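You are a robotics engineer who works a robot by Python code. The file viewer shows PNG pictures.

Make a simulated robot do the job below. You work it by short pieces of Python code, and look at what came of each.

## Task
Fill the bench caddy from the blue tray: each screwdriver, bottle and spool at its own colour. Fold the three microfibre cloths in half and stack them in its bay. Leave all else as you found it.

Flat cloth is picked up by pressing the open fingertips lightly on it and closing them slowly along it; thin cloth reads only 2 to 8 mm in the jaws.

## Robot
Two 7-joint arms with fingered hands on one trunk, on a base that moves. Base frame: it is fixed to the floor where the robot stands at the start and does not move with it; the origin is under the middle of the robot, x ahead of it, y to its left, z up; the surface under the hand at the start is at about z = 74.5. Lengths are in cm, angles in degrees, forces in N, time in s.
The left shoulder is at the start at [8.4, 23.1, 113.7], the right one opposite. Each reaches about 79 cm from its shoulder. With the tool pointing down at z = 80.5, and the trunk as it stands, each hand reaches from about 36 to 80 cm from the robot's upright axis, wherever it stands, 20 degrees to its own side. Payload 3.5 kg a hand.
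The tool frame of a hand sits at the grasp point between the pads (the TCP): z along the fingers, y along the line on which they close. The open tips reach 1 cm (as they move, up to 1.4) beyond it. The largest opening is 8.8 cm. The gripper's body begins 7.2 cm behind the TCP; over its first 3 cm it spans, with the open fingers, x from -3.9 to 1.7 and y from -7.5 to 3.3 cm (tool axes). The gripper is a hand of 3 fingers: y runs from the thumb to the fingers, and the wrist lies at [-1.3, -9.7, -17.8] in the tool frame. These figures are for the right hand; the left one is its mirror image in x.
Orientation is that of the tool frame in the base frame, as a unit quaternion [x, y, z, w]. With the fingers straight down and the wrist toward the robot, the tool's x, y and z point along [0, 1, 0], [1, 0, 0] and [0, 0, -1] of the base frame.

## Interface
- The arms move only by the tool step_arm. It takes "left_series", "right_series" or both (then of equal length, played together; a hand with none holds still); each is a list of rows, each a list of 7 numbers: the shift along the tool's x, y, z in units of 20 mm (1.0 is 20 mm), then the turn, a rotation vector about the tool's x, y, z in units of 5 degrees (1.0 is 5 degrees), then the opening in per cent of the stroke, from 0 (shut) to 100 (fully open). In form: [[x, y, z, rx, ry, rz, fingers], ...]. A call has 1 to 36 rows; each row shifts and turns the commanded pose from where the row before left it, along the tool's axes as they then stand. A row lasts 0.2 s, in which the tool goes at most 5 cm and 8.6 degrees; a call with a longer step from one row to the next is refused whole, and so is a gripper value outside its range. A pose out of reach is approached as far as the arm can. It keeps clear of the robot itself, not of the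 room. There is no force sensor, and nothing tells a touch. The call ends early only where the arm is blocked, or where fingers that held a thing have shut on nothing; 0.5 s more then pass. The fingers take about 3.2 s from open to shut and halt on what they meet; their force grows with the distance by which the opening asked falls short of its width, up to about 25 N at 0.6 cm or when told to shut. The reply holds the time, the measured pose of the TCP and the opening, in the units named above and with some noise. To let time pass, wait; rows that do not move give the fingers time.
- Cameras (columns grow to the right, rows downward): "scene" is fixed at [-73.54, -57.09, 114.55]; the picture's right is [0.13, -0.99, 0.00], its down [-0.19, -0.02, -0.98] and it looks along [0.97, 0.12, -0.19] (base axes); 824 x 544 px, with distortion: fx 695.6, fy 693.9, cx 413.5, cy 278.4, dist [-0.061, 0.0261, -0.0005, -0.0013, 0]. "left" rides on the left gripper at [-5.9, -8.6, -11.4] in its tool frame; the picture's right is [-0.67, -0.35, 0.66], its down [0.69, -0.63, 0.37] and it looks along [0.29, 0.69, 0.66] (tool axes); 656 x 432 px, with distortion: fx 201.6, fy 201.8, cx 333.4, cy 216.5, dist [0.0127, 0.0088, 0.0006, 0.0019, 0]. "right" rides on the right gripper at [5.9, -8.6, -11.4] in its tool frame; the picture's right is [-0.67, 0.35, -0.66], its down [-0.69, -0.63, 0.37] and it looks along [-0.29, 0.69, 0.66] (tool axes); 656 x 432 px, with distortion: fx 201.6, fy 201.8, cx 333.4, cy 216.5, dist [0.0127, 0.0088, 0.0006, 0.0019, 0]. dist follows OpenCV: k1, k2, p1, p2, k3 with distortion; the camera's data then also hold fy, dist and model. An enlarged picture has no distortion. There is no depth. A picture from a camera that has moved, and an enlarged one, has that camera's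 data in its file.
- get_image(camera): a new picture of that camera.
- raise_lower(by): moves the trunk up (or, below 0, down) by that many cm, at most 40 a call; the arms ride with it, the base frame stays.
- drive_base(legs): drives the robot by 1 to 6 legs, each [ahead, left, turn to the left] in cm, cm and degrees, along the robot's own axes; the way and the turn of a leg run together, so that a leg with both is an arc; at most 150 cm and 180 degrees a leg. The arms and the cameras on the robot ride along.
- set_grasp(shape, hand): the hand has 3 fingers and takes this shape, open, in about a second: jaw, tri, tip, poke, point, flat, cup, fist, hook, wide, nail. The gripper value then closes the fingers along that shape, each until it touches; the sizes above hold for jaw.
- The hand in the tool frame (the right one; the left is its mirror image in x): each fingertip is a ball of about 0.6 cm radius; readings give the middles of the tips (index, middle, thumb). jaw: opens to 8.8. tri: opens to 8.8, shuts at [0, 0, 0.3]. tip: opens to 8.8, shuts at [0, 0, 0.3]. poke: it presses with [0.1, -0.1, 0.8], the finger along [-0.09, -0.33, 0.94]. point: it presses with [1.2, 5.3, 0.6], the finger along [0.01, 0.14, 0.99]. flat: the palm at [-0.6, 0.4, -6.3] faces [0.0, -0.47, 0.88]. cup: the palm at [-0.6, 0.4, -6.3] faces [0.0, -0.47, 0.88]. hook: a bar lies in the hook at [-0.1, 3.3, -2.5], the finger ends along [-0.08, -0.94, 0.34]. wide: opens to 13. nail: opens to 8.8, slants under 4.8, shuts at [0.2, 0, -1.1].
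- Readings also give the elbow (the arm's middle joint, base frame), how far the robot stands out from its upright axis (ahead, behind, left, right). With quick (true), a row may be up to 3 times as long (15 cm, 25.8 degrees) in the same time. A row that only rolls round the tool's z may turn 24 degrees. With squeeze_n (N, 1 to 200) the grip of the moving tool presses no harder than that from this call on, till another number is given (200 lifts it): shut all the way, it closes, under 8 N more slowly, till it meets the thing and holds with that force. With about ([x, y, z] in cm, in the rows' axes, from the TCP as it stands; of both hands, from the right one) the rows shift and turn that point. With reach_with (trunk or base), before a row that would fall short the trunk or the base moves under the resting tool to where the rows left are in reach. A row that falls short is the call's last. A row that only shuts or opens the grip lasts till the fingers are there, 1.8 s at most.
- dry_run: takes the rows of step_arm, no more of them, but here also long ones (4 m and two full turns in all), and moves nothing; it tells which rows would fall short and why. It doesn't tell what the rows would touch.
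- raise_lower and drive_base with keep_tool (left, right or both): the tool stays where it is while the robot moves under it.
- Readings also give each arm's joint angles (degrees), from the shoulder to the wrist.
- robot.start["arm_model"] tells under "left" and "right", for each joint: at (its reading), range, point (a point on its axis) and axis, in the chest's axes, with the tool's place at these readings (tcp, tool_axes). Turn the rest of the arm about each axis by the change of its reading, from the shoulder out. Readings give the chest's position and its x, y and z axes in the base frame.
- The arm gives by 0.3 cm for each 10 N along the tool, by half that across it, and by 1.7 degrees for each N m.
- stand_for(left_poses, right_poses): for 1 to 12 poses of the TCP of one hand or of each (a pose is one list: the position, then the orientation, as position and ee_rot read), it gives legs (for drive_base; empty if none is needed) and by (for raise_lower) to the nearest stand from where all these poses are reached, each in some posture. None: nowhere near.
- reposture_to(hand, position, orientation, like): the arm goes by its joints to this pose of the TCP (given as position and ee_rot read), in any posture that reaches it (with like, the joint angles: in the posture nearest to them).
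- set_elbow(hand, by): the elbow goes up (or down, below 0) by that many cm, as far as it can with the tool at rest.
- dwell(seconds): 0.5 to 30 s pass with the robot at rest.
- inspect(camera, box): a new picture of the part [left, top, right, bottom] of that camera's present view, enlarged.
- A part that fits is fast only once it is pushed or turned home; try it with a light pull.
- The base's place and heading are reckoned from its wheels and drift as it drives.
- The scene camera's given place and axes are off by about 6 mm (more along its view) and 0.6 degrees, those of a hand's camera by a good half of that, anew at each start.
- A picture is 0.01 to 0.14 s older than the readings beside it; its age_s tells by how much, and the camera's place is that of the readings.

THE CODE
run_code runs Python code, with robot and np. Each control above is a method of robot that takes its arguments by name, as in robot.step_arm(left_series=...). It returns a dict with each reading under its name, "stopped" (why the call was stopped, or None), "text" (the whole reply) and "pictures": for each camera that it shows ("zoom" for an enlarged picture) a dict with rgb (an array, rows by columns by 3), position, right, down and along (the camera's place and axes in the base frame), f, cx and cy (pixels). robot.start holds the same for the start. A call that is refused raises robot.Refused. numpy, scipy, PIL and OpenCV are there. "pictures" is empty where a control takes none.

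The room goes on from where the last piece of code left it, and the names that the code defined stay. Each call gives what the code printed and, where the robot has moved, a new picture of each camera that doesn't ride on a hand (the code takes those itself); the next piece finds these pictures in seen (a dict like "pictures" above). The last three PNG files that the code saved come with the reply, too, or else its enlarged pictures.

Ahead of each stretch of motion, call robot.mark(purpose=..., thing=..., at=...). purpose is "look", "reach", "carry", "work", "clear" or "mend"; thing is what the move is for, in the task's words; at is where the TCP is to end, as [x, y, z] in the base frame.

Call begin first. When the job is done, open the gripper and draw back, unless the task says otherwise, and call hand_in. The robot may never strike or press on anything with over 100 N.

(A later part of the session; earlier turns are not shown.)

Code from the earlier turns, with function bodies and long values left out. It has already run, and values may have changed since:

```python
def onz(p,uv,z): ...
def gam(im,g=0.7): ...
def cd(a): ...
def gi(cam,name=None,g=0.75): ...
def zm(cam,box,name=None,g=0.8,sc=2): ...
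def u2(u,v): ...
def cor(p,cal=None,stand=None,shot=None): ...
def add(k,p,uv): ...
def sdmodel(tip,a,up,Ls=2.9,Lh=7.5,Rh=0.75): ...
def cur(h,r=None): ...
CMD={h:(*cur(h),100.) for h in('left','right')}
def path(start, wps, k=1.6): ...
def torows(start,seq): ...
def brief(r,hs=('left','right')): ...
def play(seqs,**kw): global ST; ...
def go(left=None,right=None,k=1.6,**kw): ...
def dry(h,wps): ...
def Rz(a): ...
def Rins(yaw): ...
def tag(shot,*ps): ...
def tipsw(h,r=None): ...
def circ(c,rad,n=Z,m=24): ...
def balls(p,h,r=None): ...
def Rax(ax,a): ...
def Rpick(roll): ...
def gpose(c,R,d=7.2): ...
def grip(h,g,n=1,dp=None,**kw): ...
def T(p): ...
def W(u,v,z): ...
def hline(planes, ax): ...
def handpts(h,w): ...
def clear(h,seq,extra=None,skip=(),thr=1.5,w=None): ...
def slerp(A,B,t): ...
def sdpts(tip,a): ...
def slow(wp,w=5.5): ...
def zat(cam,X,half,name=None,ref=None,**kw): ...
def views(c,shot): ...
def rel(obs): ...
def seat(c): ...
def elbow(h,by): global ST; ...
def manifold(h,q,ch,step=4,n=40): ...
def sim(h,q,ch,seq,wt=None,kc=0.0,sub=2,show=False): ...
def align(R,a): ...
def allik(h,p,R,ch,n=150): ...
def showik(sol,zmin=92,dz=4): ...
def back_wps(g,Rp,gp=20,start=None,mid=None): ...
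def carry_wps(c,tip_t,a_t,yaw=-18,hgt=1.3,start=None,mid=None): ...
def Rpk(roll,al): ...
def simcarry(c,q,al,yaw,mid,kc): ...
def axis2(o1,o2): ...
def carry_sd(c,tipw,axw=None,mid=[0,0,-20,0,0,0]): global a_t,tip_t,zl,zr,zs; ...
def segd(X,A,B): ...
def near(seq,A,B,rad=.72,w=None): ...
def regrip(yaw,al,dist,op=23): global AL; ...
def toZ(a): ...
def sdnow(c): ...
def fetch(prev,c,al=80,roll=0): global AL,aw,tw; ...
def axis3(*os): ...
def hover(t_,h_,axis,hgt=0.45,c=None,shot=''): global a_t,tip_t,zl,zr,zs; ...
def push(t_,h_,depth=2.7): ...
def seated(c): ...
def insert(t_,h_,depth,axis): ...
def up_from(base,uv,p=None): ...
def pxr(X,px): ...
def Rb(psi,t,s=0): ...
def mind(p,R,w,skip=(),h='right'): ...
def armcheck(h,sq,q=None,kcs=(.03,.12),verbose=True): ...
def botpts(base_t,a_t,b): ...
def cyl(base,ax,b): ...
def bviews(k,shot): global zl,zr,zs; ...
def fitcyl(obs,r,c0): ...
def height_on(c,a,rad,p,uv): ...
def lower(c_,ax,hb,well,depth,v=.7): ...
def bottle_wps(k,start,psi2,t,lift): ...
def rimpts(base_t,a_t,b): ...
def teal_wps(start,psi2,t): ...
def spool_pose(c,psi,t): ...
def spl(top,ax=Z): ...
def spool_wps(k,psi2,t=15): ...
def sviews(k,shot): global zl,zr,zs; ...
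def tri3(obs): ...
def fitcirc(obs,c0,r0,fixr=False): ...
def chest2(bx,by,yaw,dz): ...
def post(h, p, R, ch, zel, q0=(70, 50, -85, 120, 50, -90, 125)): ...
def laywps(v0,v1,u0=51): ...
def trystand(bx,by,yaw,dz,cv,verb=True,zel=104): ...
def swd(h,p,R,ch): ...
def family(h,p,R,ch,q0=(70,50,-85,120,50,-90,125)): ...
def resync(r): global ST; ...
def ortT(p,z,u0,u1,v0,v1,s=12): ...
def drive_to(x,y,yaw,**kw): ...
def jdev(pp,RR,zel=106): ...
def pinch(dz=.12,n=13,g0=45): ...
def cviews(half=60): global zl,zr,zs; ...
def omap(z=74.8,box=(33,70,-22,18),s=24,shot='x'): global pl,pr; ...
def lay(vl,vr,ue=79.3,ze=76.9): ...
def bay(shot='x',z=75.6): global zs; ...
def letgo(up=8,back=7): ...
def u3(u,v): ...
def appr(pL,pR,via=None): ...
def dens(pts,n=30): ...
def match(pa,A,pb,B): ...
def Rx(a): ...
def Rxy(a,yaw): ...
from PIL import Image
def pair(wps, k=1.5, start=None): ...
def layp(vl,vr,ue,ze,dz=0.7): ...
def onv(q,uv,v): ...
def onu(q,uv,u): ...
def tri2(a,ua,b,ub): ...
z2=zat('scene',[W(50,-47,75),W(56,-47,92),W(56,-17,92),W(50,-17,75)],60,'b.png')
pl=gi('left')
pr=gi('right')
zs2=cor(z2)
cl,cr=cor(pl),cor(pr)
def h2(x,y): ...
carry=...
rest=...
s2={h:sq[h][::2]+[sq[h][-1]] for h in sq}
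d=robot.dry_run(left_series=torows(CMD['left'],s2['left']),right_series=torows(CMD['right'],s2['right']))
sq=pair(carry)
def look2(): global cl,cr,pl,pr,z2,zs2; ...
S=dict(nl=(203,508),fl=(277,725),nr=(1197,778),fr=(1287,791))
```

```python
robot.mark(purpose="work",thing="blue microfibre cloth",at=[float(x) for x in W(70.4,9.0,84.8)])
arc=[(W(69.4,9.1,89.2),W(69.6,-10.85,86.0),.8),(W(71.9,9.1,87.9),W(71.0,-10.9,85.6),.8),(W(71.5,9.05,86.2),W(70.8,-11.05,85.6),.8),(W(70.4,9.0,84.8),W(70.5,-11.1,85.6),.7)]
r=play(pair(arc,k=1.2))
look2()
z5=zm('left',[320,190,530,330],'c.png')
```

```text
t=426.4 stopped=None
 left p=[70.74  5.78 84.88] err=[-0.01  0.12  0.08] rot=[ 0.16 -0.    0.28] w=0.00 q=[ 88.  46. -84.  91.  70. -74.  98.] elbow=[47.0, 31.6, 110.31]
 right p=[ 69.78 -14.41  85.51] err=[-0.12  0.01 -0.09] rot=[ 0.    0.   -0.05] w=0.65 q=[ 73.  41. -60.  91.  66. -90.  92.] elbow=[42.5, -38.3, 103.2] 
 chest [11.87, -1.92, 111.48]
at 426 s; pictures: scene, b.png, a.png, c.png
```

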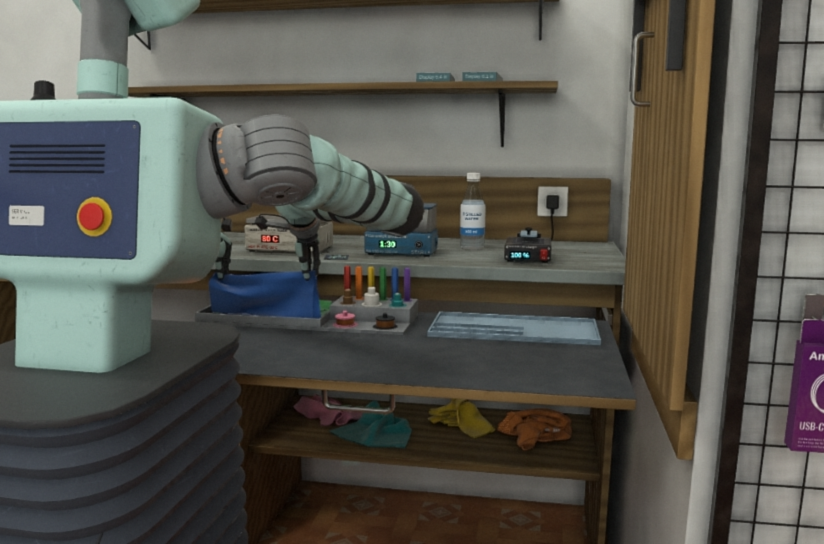

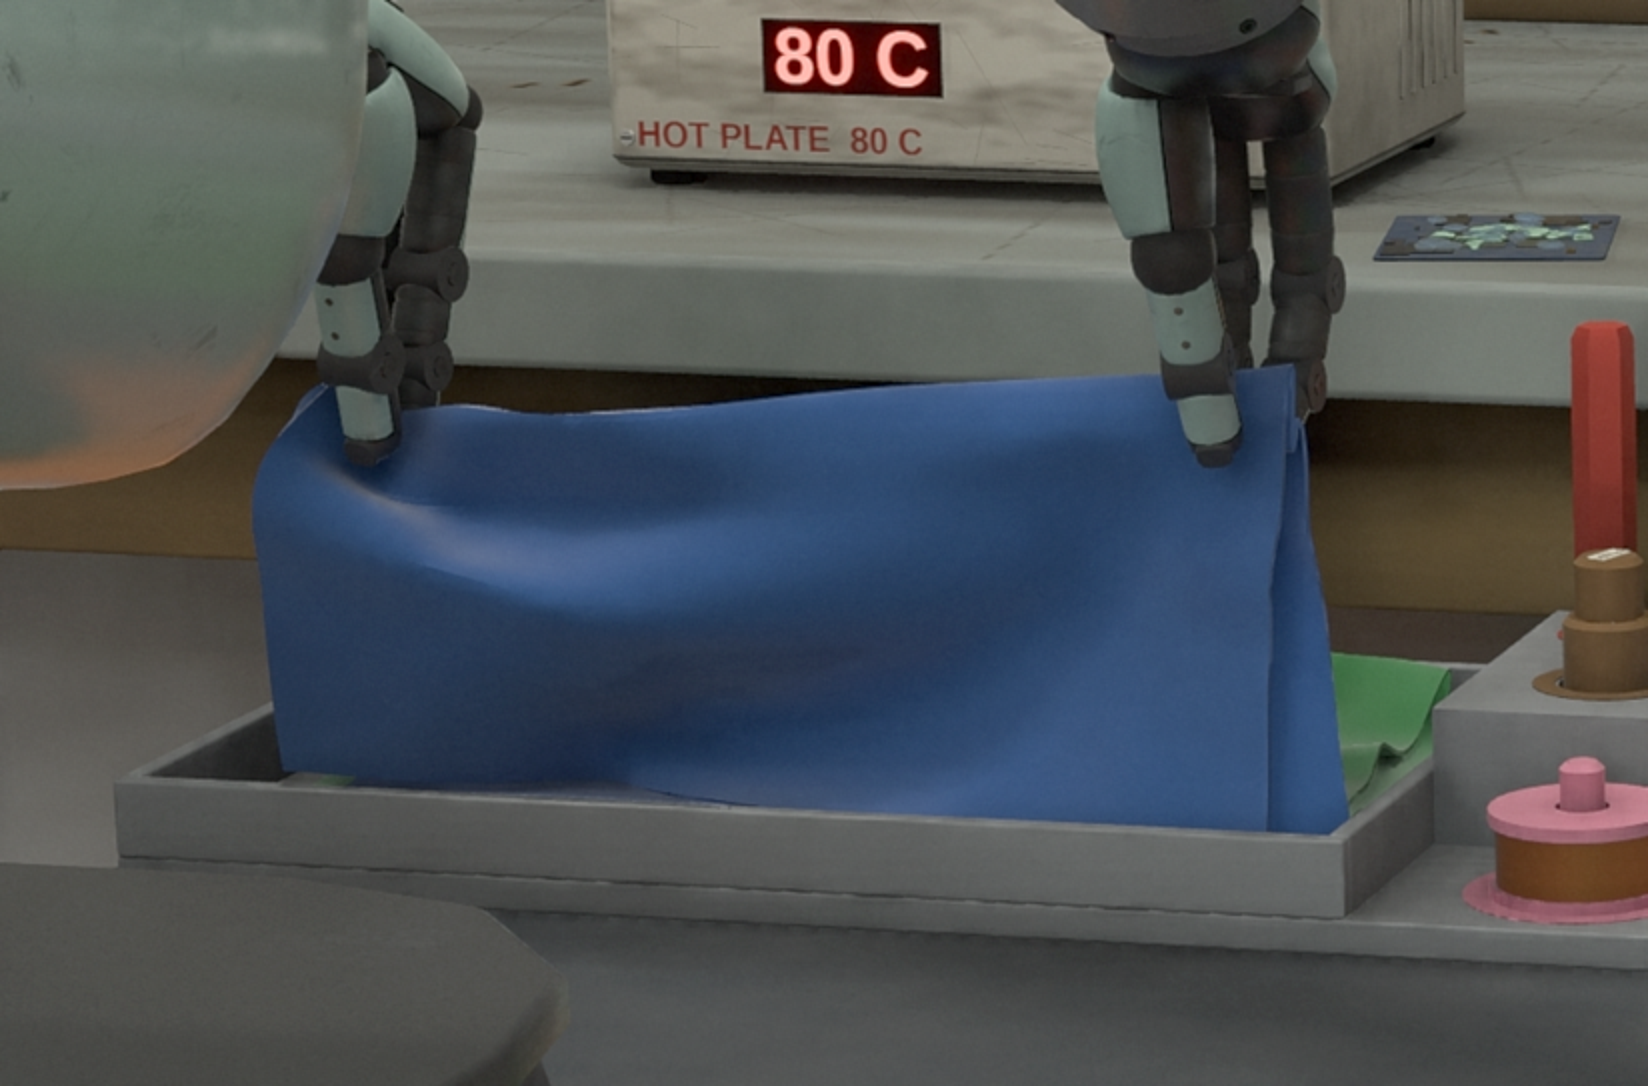

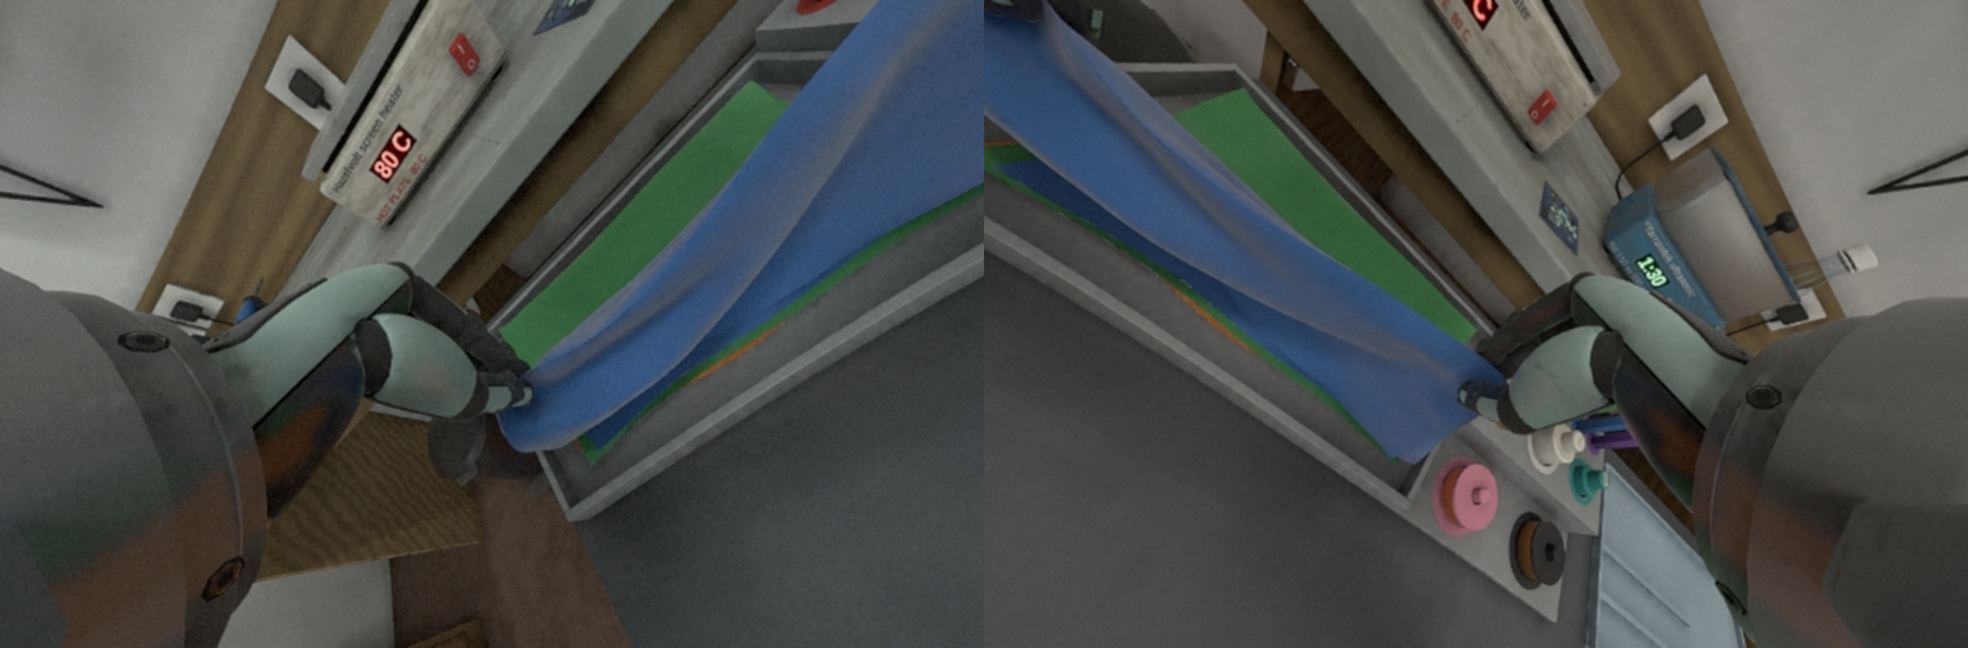

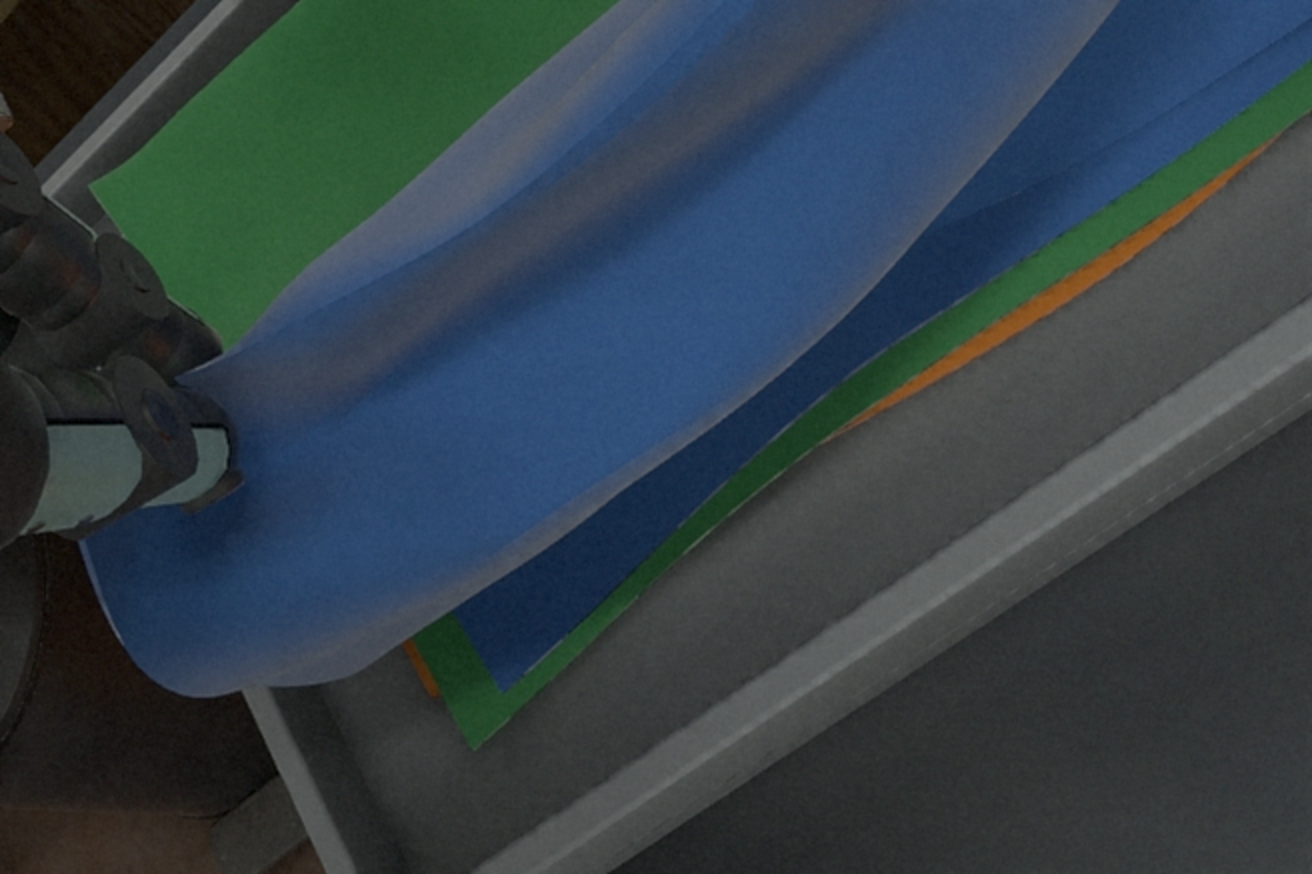

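```python
print([np.round(onu(zs2,u2(282,770),u),1) for u in(67.5,68.5,69.5,70.5)])
print([np.round(onu(zs2,u2(480,782),u),1) for u in(67.5,68.5,69.5,70.5)])
print('far-left corner',T(onz(cor(z5),u2(503,692),75.95)))
z4=zm('right',[0,50,210,190],'a.png');z6=zm('right',[190,215,340,315],'c.png')
```

```text
[array([67.5, 10.7, 77.1]), array([68.5, 11.2, 76.8]), array([69.5, 11.7, 76.5]), array([70.5, 12.2, 76.3])]
[array([67.5,  5.8, 77. ]), array([68.5,  6.3, 76.8]), array([69.5,  6.8, 76.5]), array([70.5,  7.3, 76.2])]
far-left corner [68.21 10.25 75.95]
at 426 s; pictures: a.png, c.png
```

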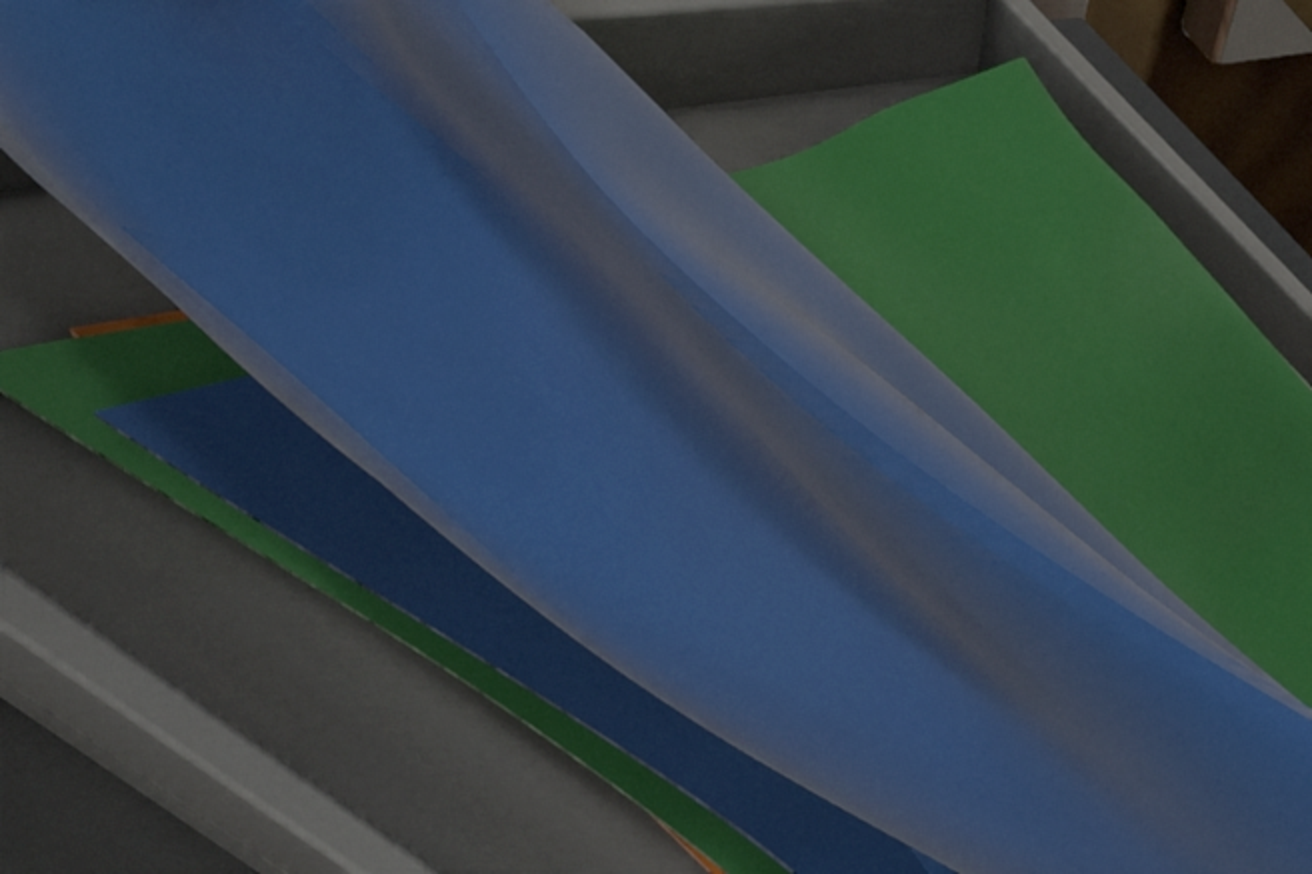

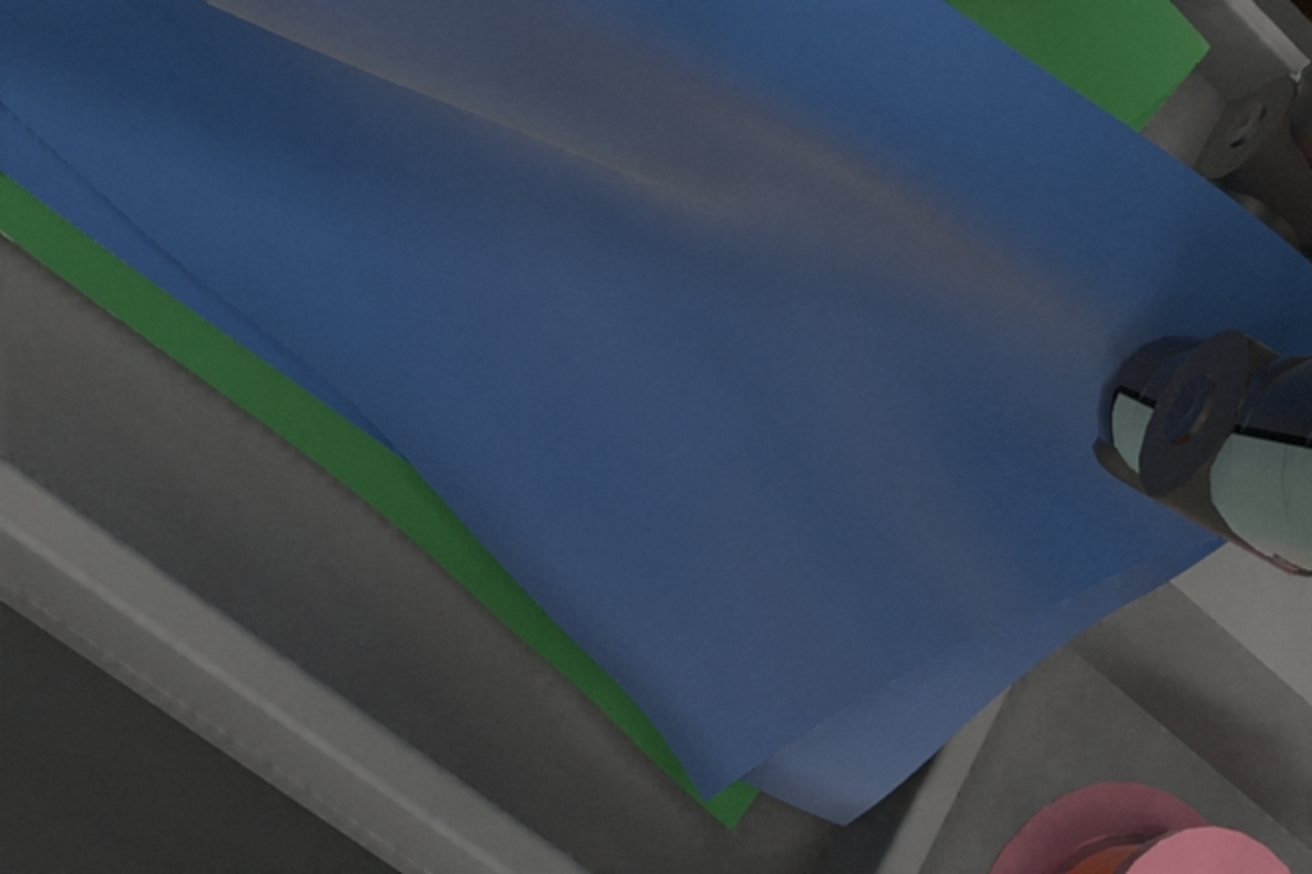

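```python
robot.mark(purpose="carry",thing="blue microfibre cloth",at=[float(x) for x in W(78.0,-11.45,78.6)])
fin=[(W(70.1,8.6,83.9),W(70.7,-11.5,85.3),.6),(W(71.7,8.6,83.3),W(72.0,-11.5,84.4),.8),(W(73.4,8.65,81.9),W(73.9,-11.5,82.7),1.),(W(75.4,8.7,79.9),W(76.2,-11.45,80.5),1.),(W(76.8,8.7,78.2),W(78.0,-11.45,78.6),.8)]
sq=pair(fin,k=1.0)
for h in sq: clear(h,sq[h])
r=play(sq)
look2()
omap(76.2,(60,88,-19,17),22,'b10');Image.open('a.png').save('c.png')
Image.fromarray(np.hstack([gam(pl['rgb'],.75),gam(pr['rgb'],.75)])).resize((1968,648),Image.BICUBIC).save('a.png')
```

```text
clear left 15 {}
clear right 15 {}
t=430.3 stopped=None
 left p=[77.05  5.18 78.29] err=[-0.08  0.12  0.09] rot=[0.08 0.08 0.28] w=0.00 q=[ 84.  33. -84.  64.  67. -59.  83.] elbow=[47.8, 26.1, 105.8]
 right p=[ 77.27 -15.06  78.55] err=[-0.1   0.06 -0.05] rot=[ 0.    0.   -0.05] w=0.65 q=[ 74.  28. -61.  59.  58. -68.  72.] elbow=[43.8, -32.2, 101.0] 
 chest [11.9, -1.92, 111.5]
at 430 s; pictures: scene, b.png, c.png, a.png
```

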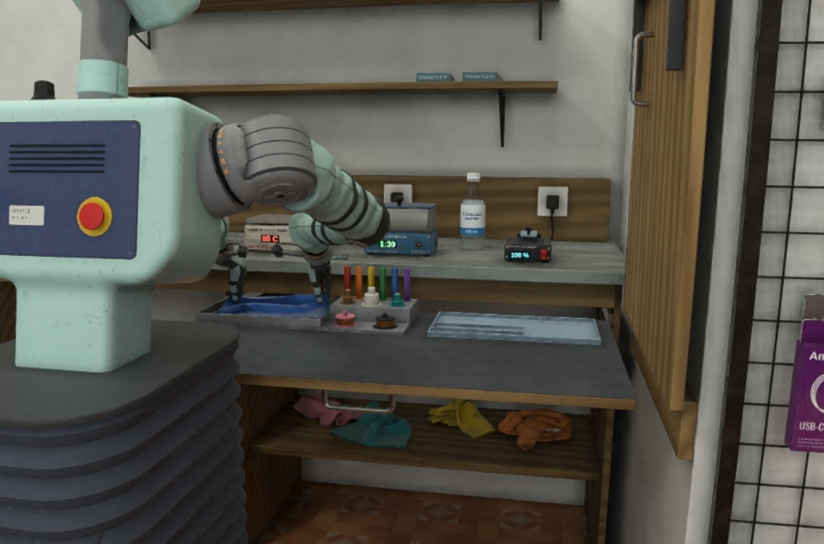

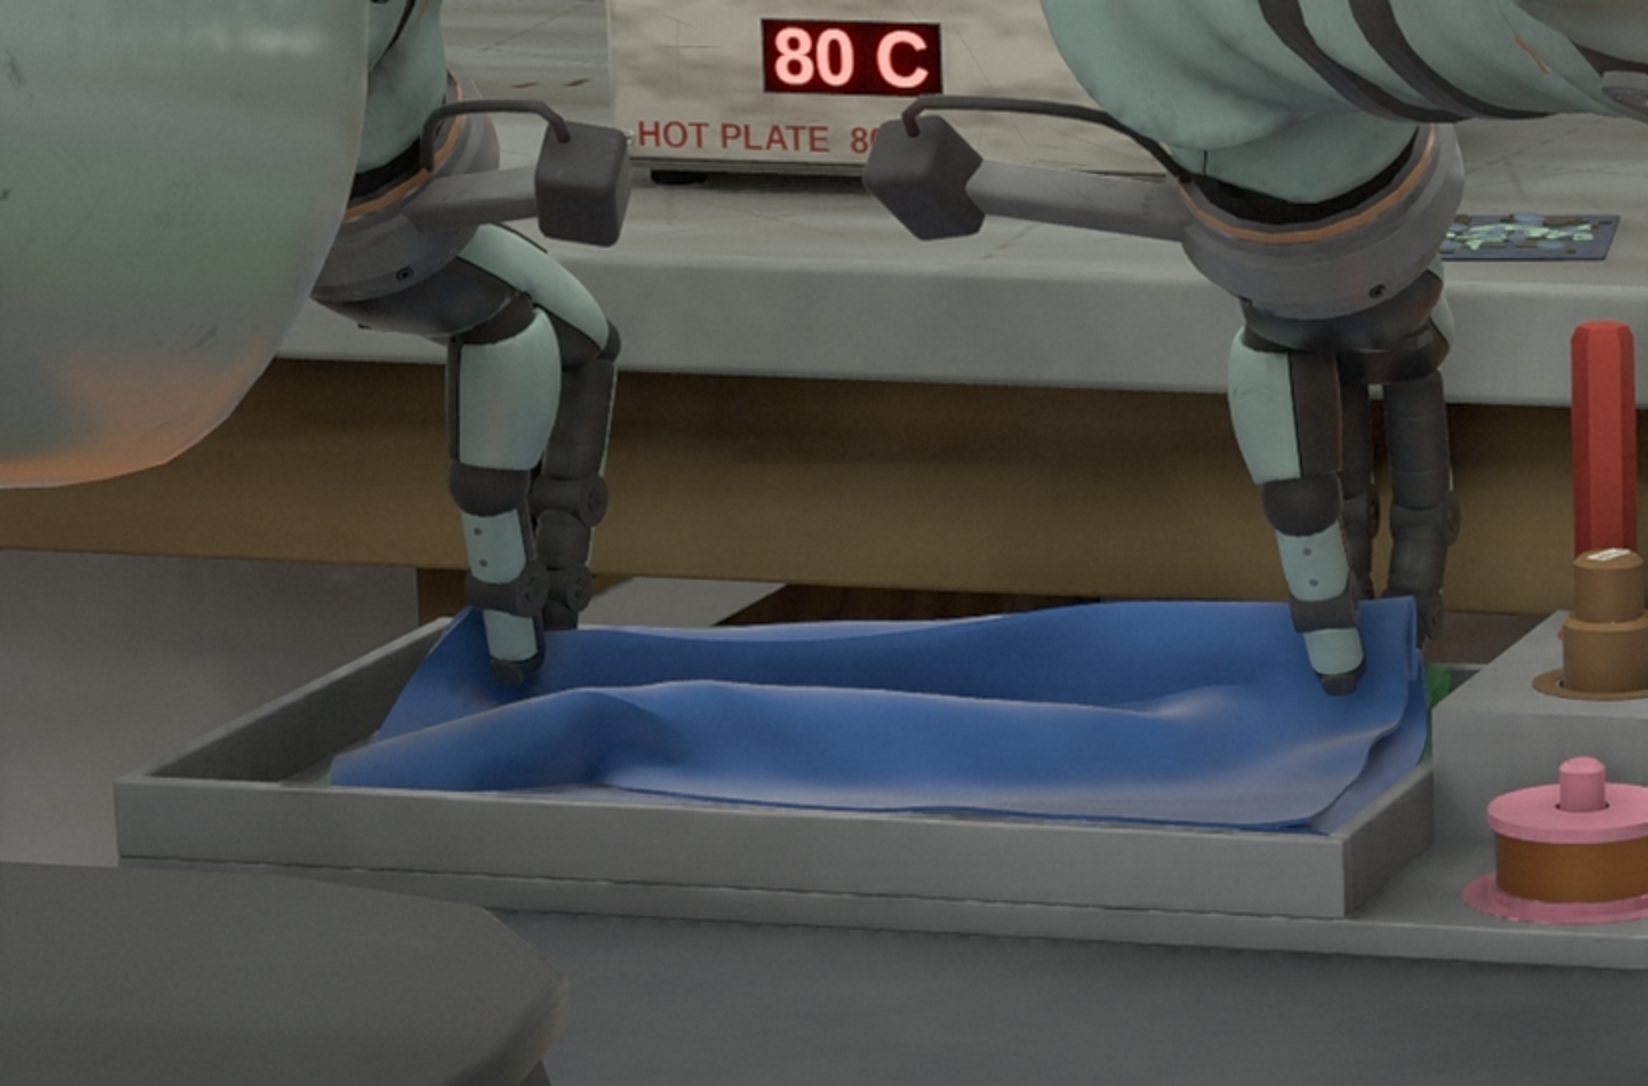

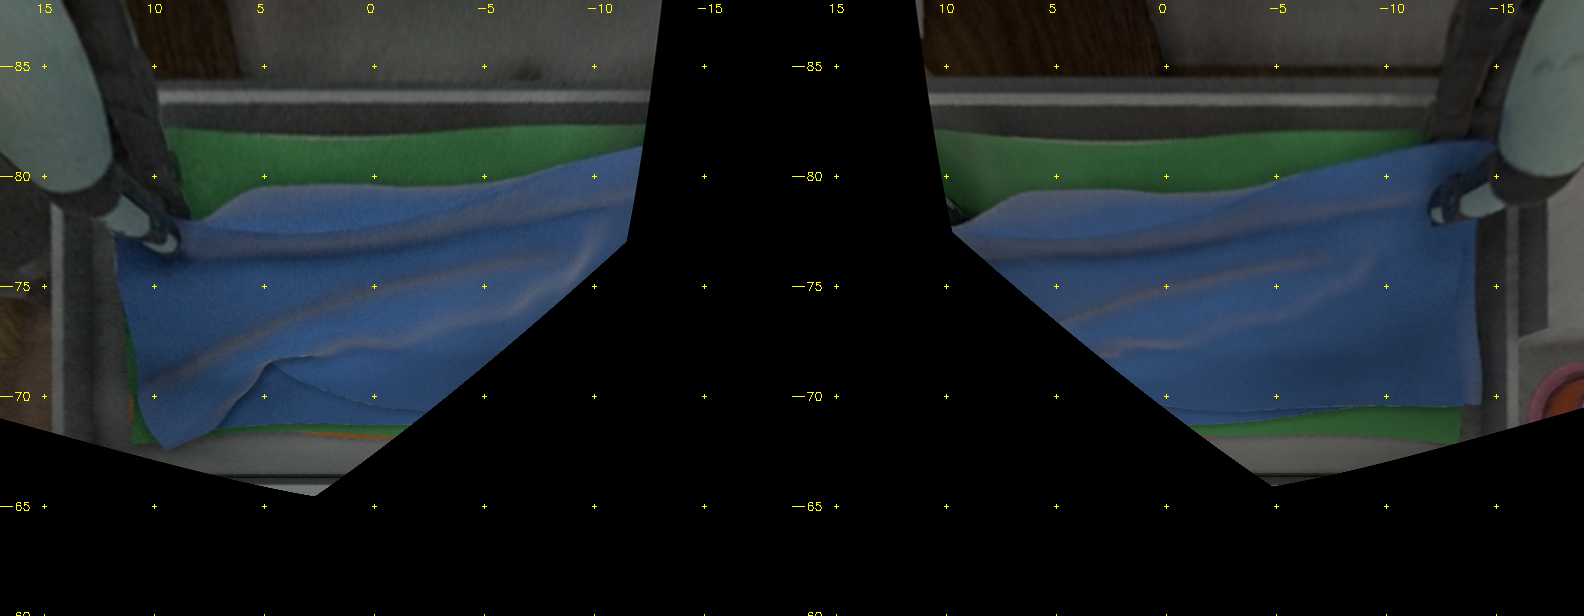

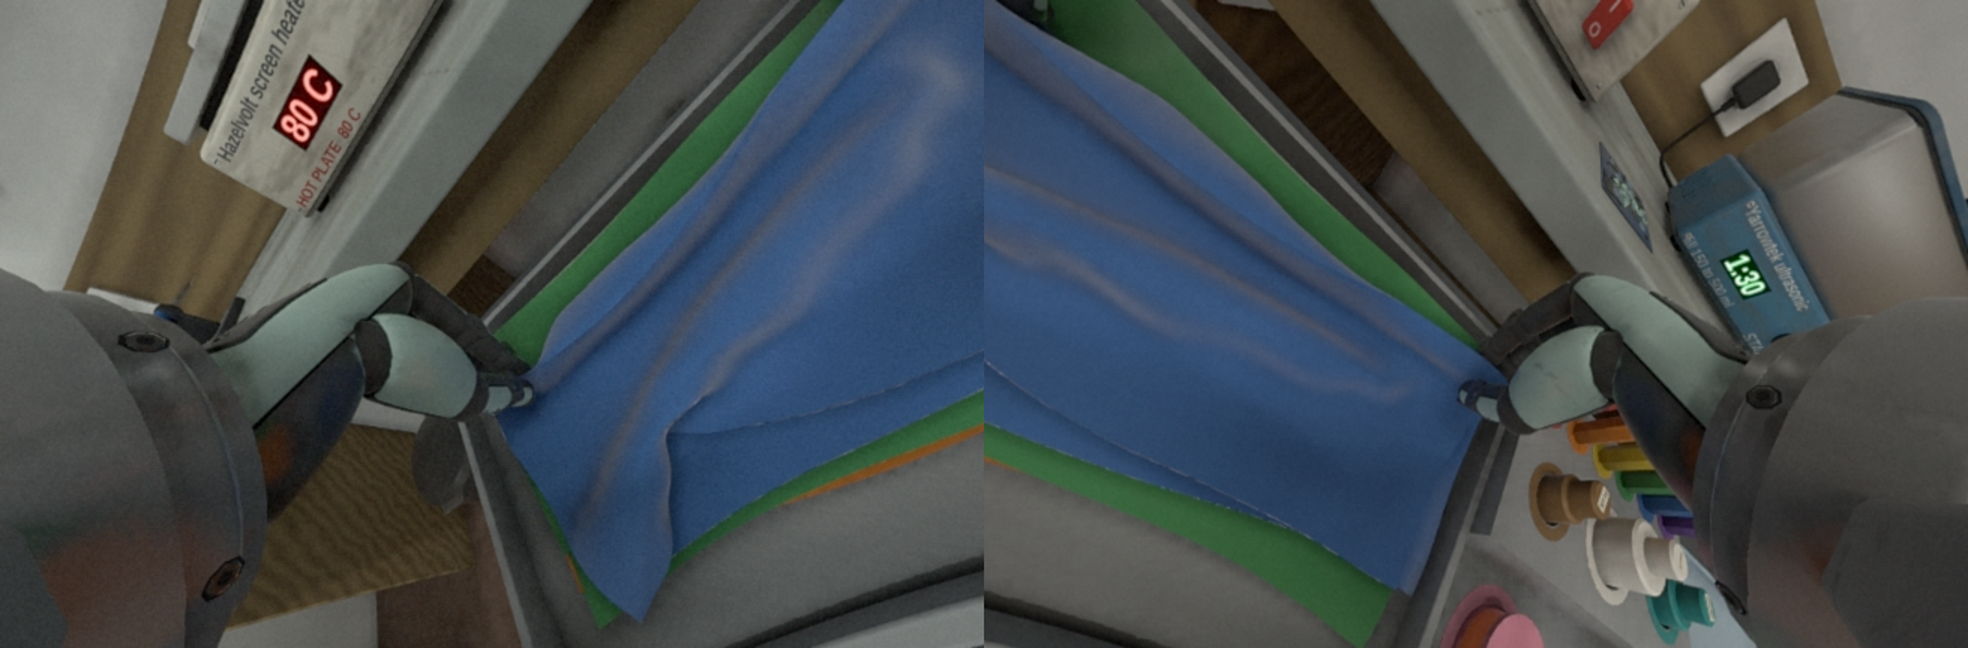

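```python
cl,cr=cor(pl),cor(pr)
z5=zm('left',[320,225,620,425],'a.png');z4=zm('right',[0,60,330,280],'c.png')
z2=zat('scene',[W(66,0,76),W(66,13,76),W(80,13,80),W(80,0,80)],30,'b.png');zs2=cor(z2)
```

```text
at 430 s; pictures: a.png, c.png, b.png
```

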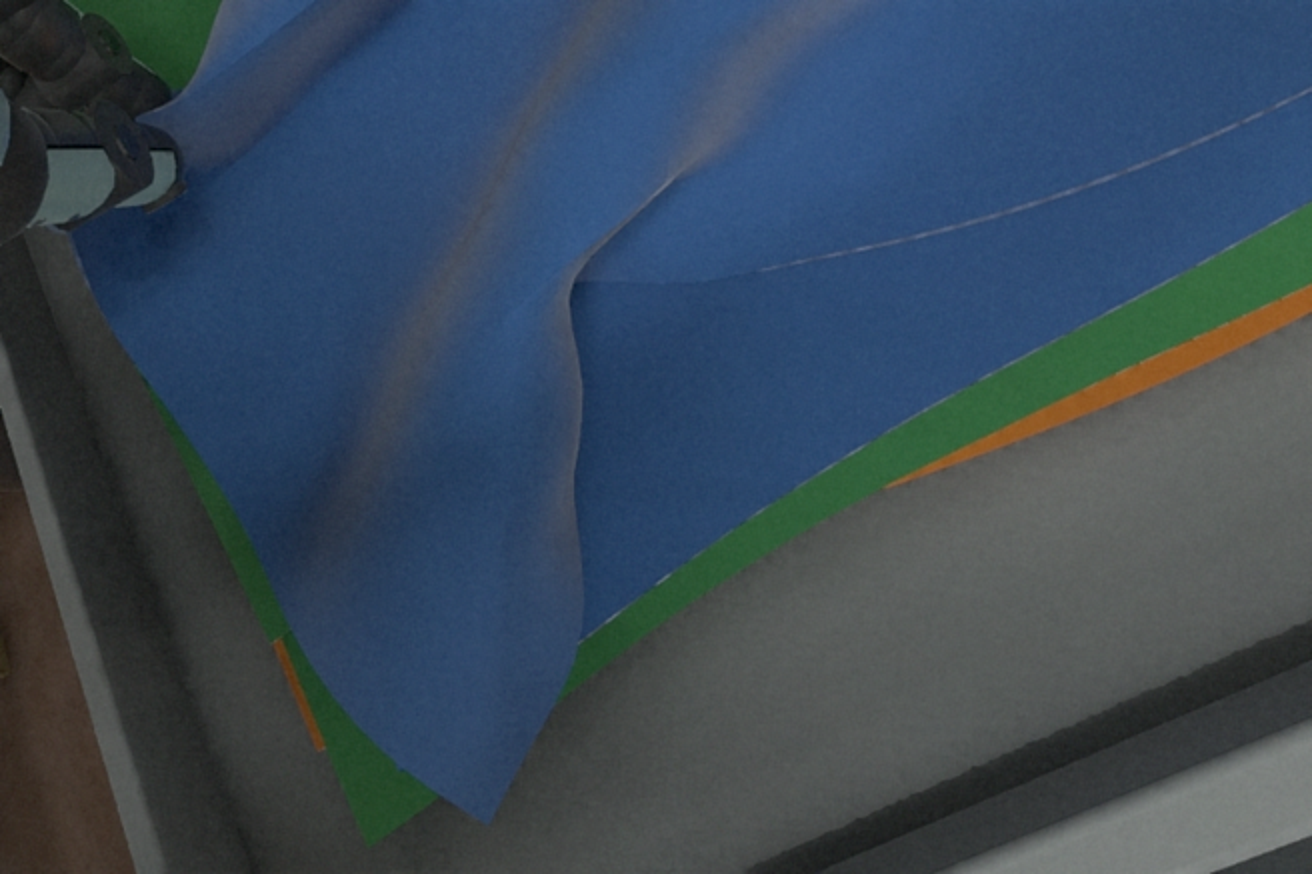

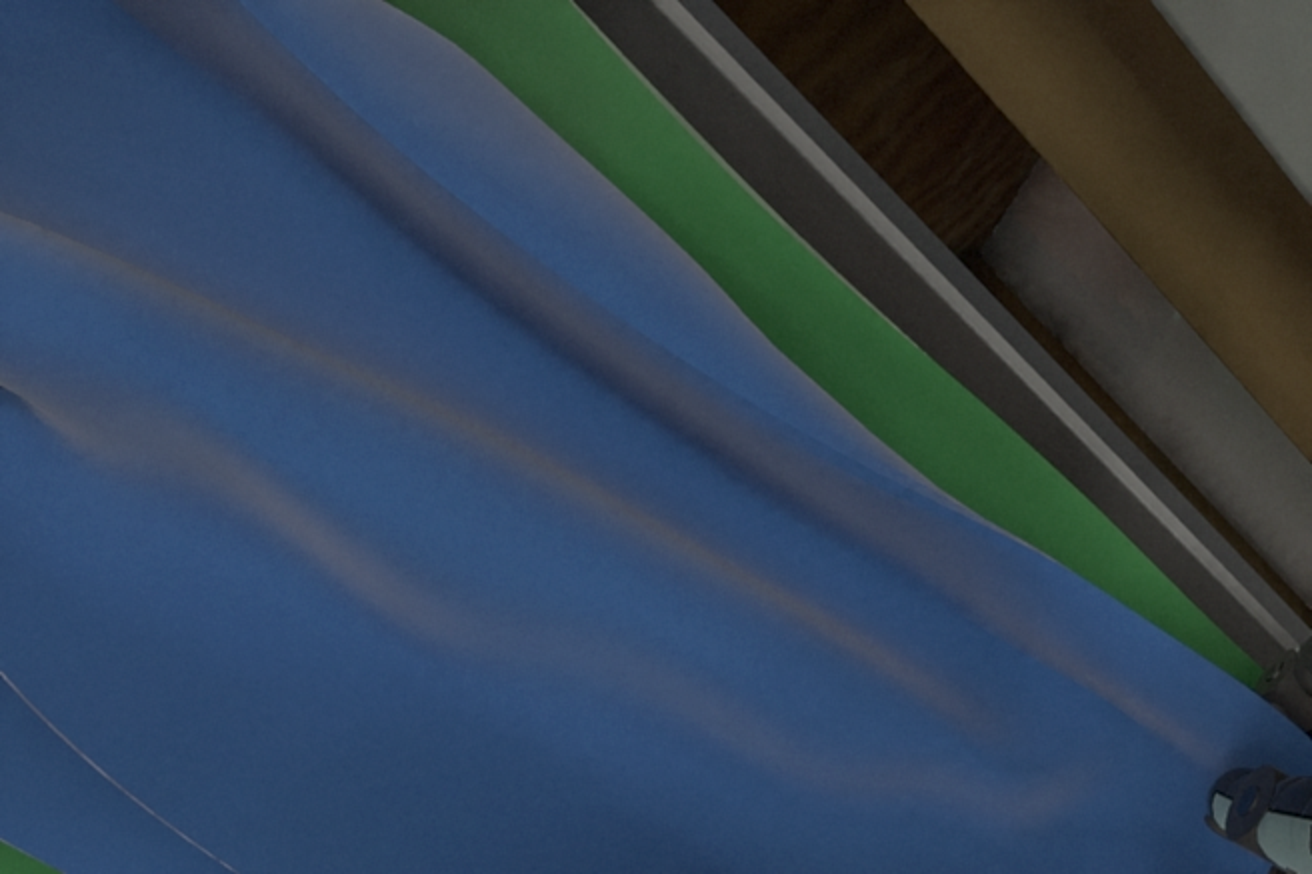

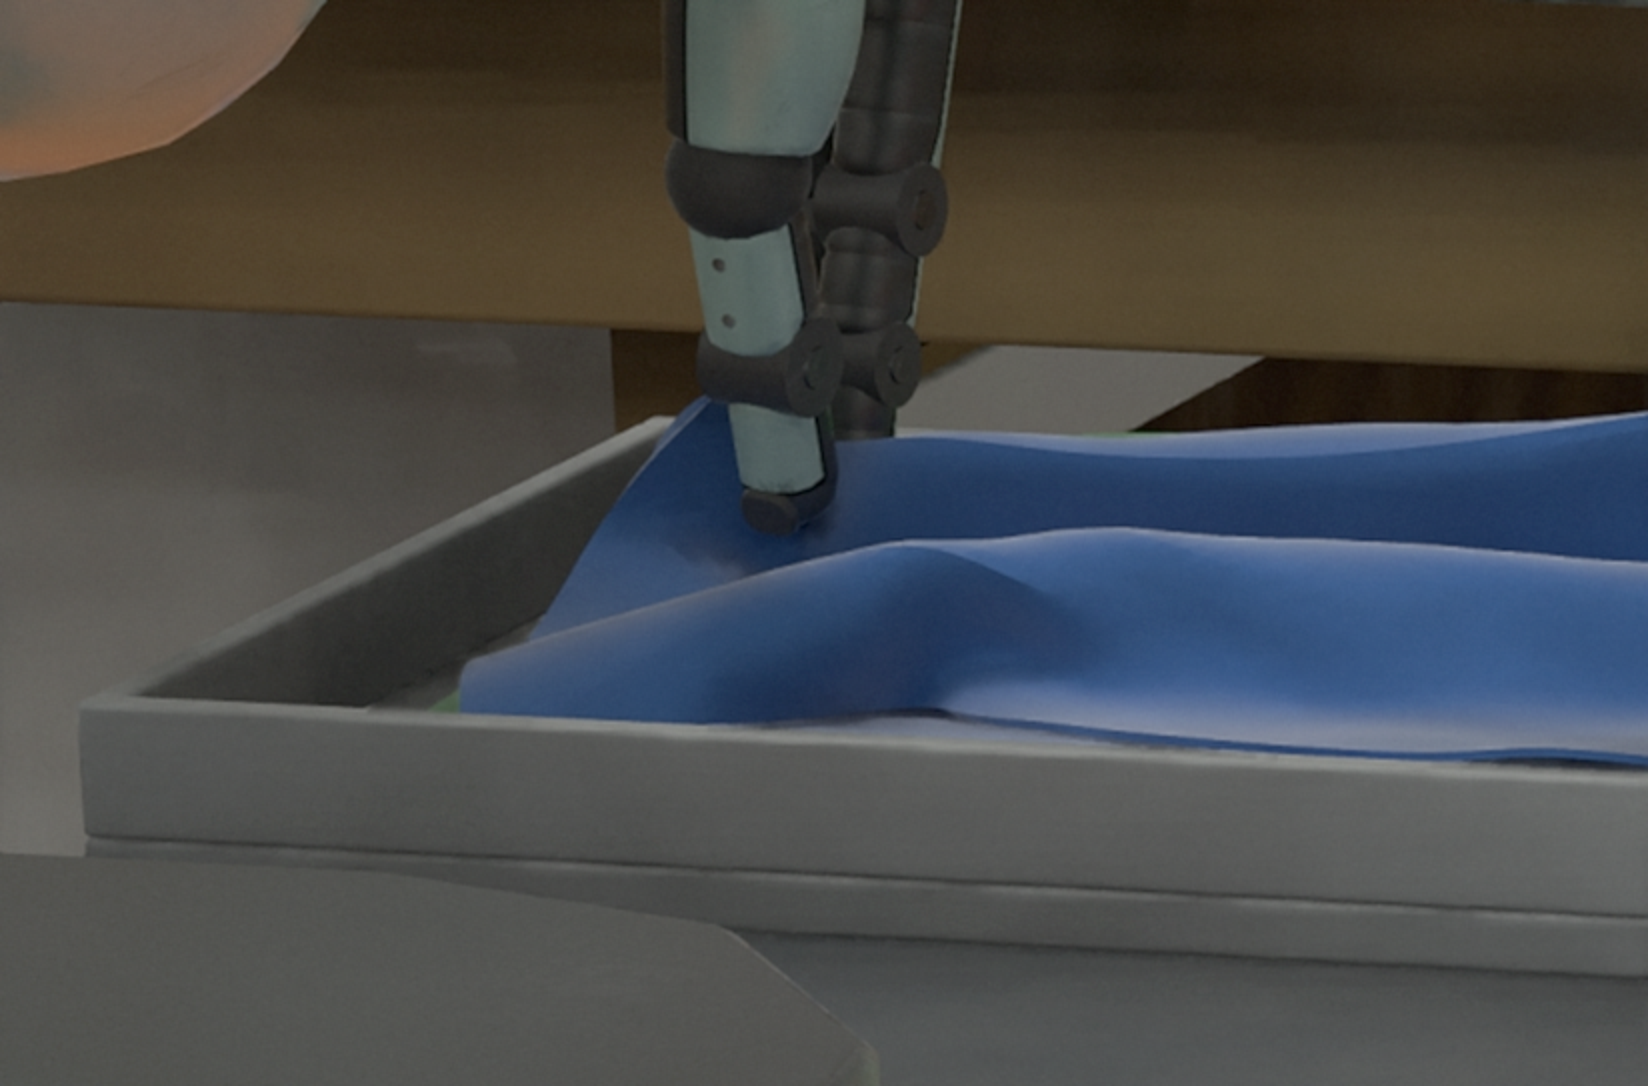

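```python
robot.mark(purpose="mend",thing="blue microfibre cloth",at=[float(x) for x in W(68.7,9.05,85.9)])
up=[(W(74.9,8.9,81.4),W(75.6,-11.45,81.5),1.2),(W(71.3,9.05,84.9),W(72.1,-11.45,84.8),1.2),(W(68.7,9.1,85.9),W(69.9,-11.45,85.8),.8)]
r=play(pair(up,k=1.0))
look2()
z5=zm('left',[320,190,530,330],'c.png')
```

```text
t=433.2 stopped=None
 left p=[68.9   5.91 86.03] err=[-0.15  0.07  0.13] rot=[ 0.16 -0.    0.28] w=0.00 q=[ 90.  48. -84.  97.  71. -77. 102.] elbow=[46.7, 32.6, 111.4]
 right p=[ 69.14 -14.7   85.7 ] err=[-0.14  0.04 -0.1 ] rot=[ 0.    0.   -0.05] w=0.65 q=[ 72.  42. -59.  93.  66. -91.  93.] elbow=[42.2, -38.8, 103.1] 
 chest [11.85, -1.92, 111.49]
at 434 s; pictures: scene, b.png, a.png, c.png
```

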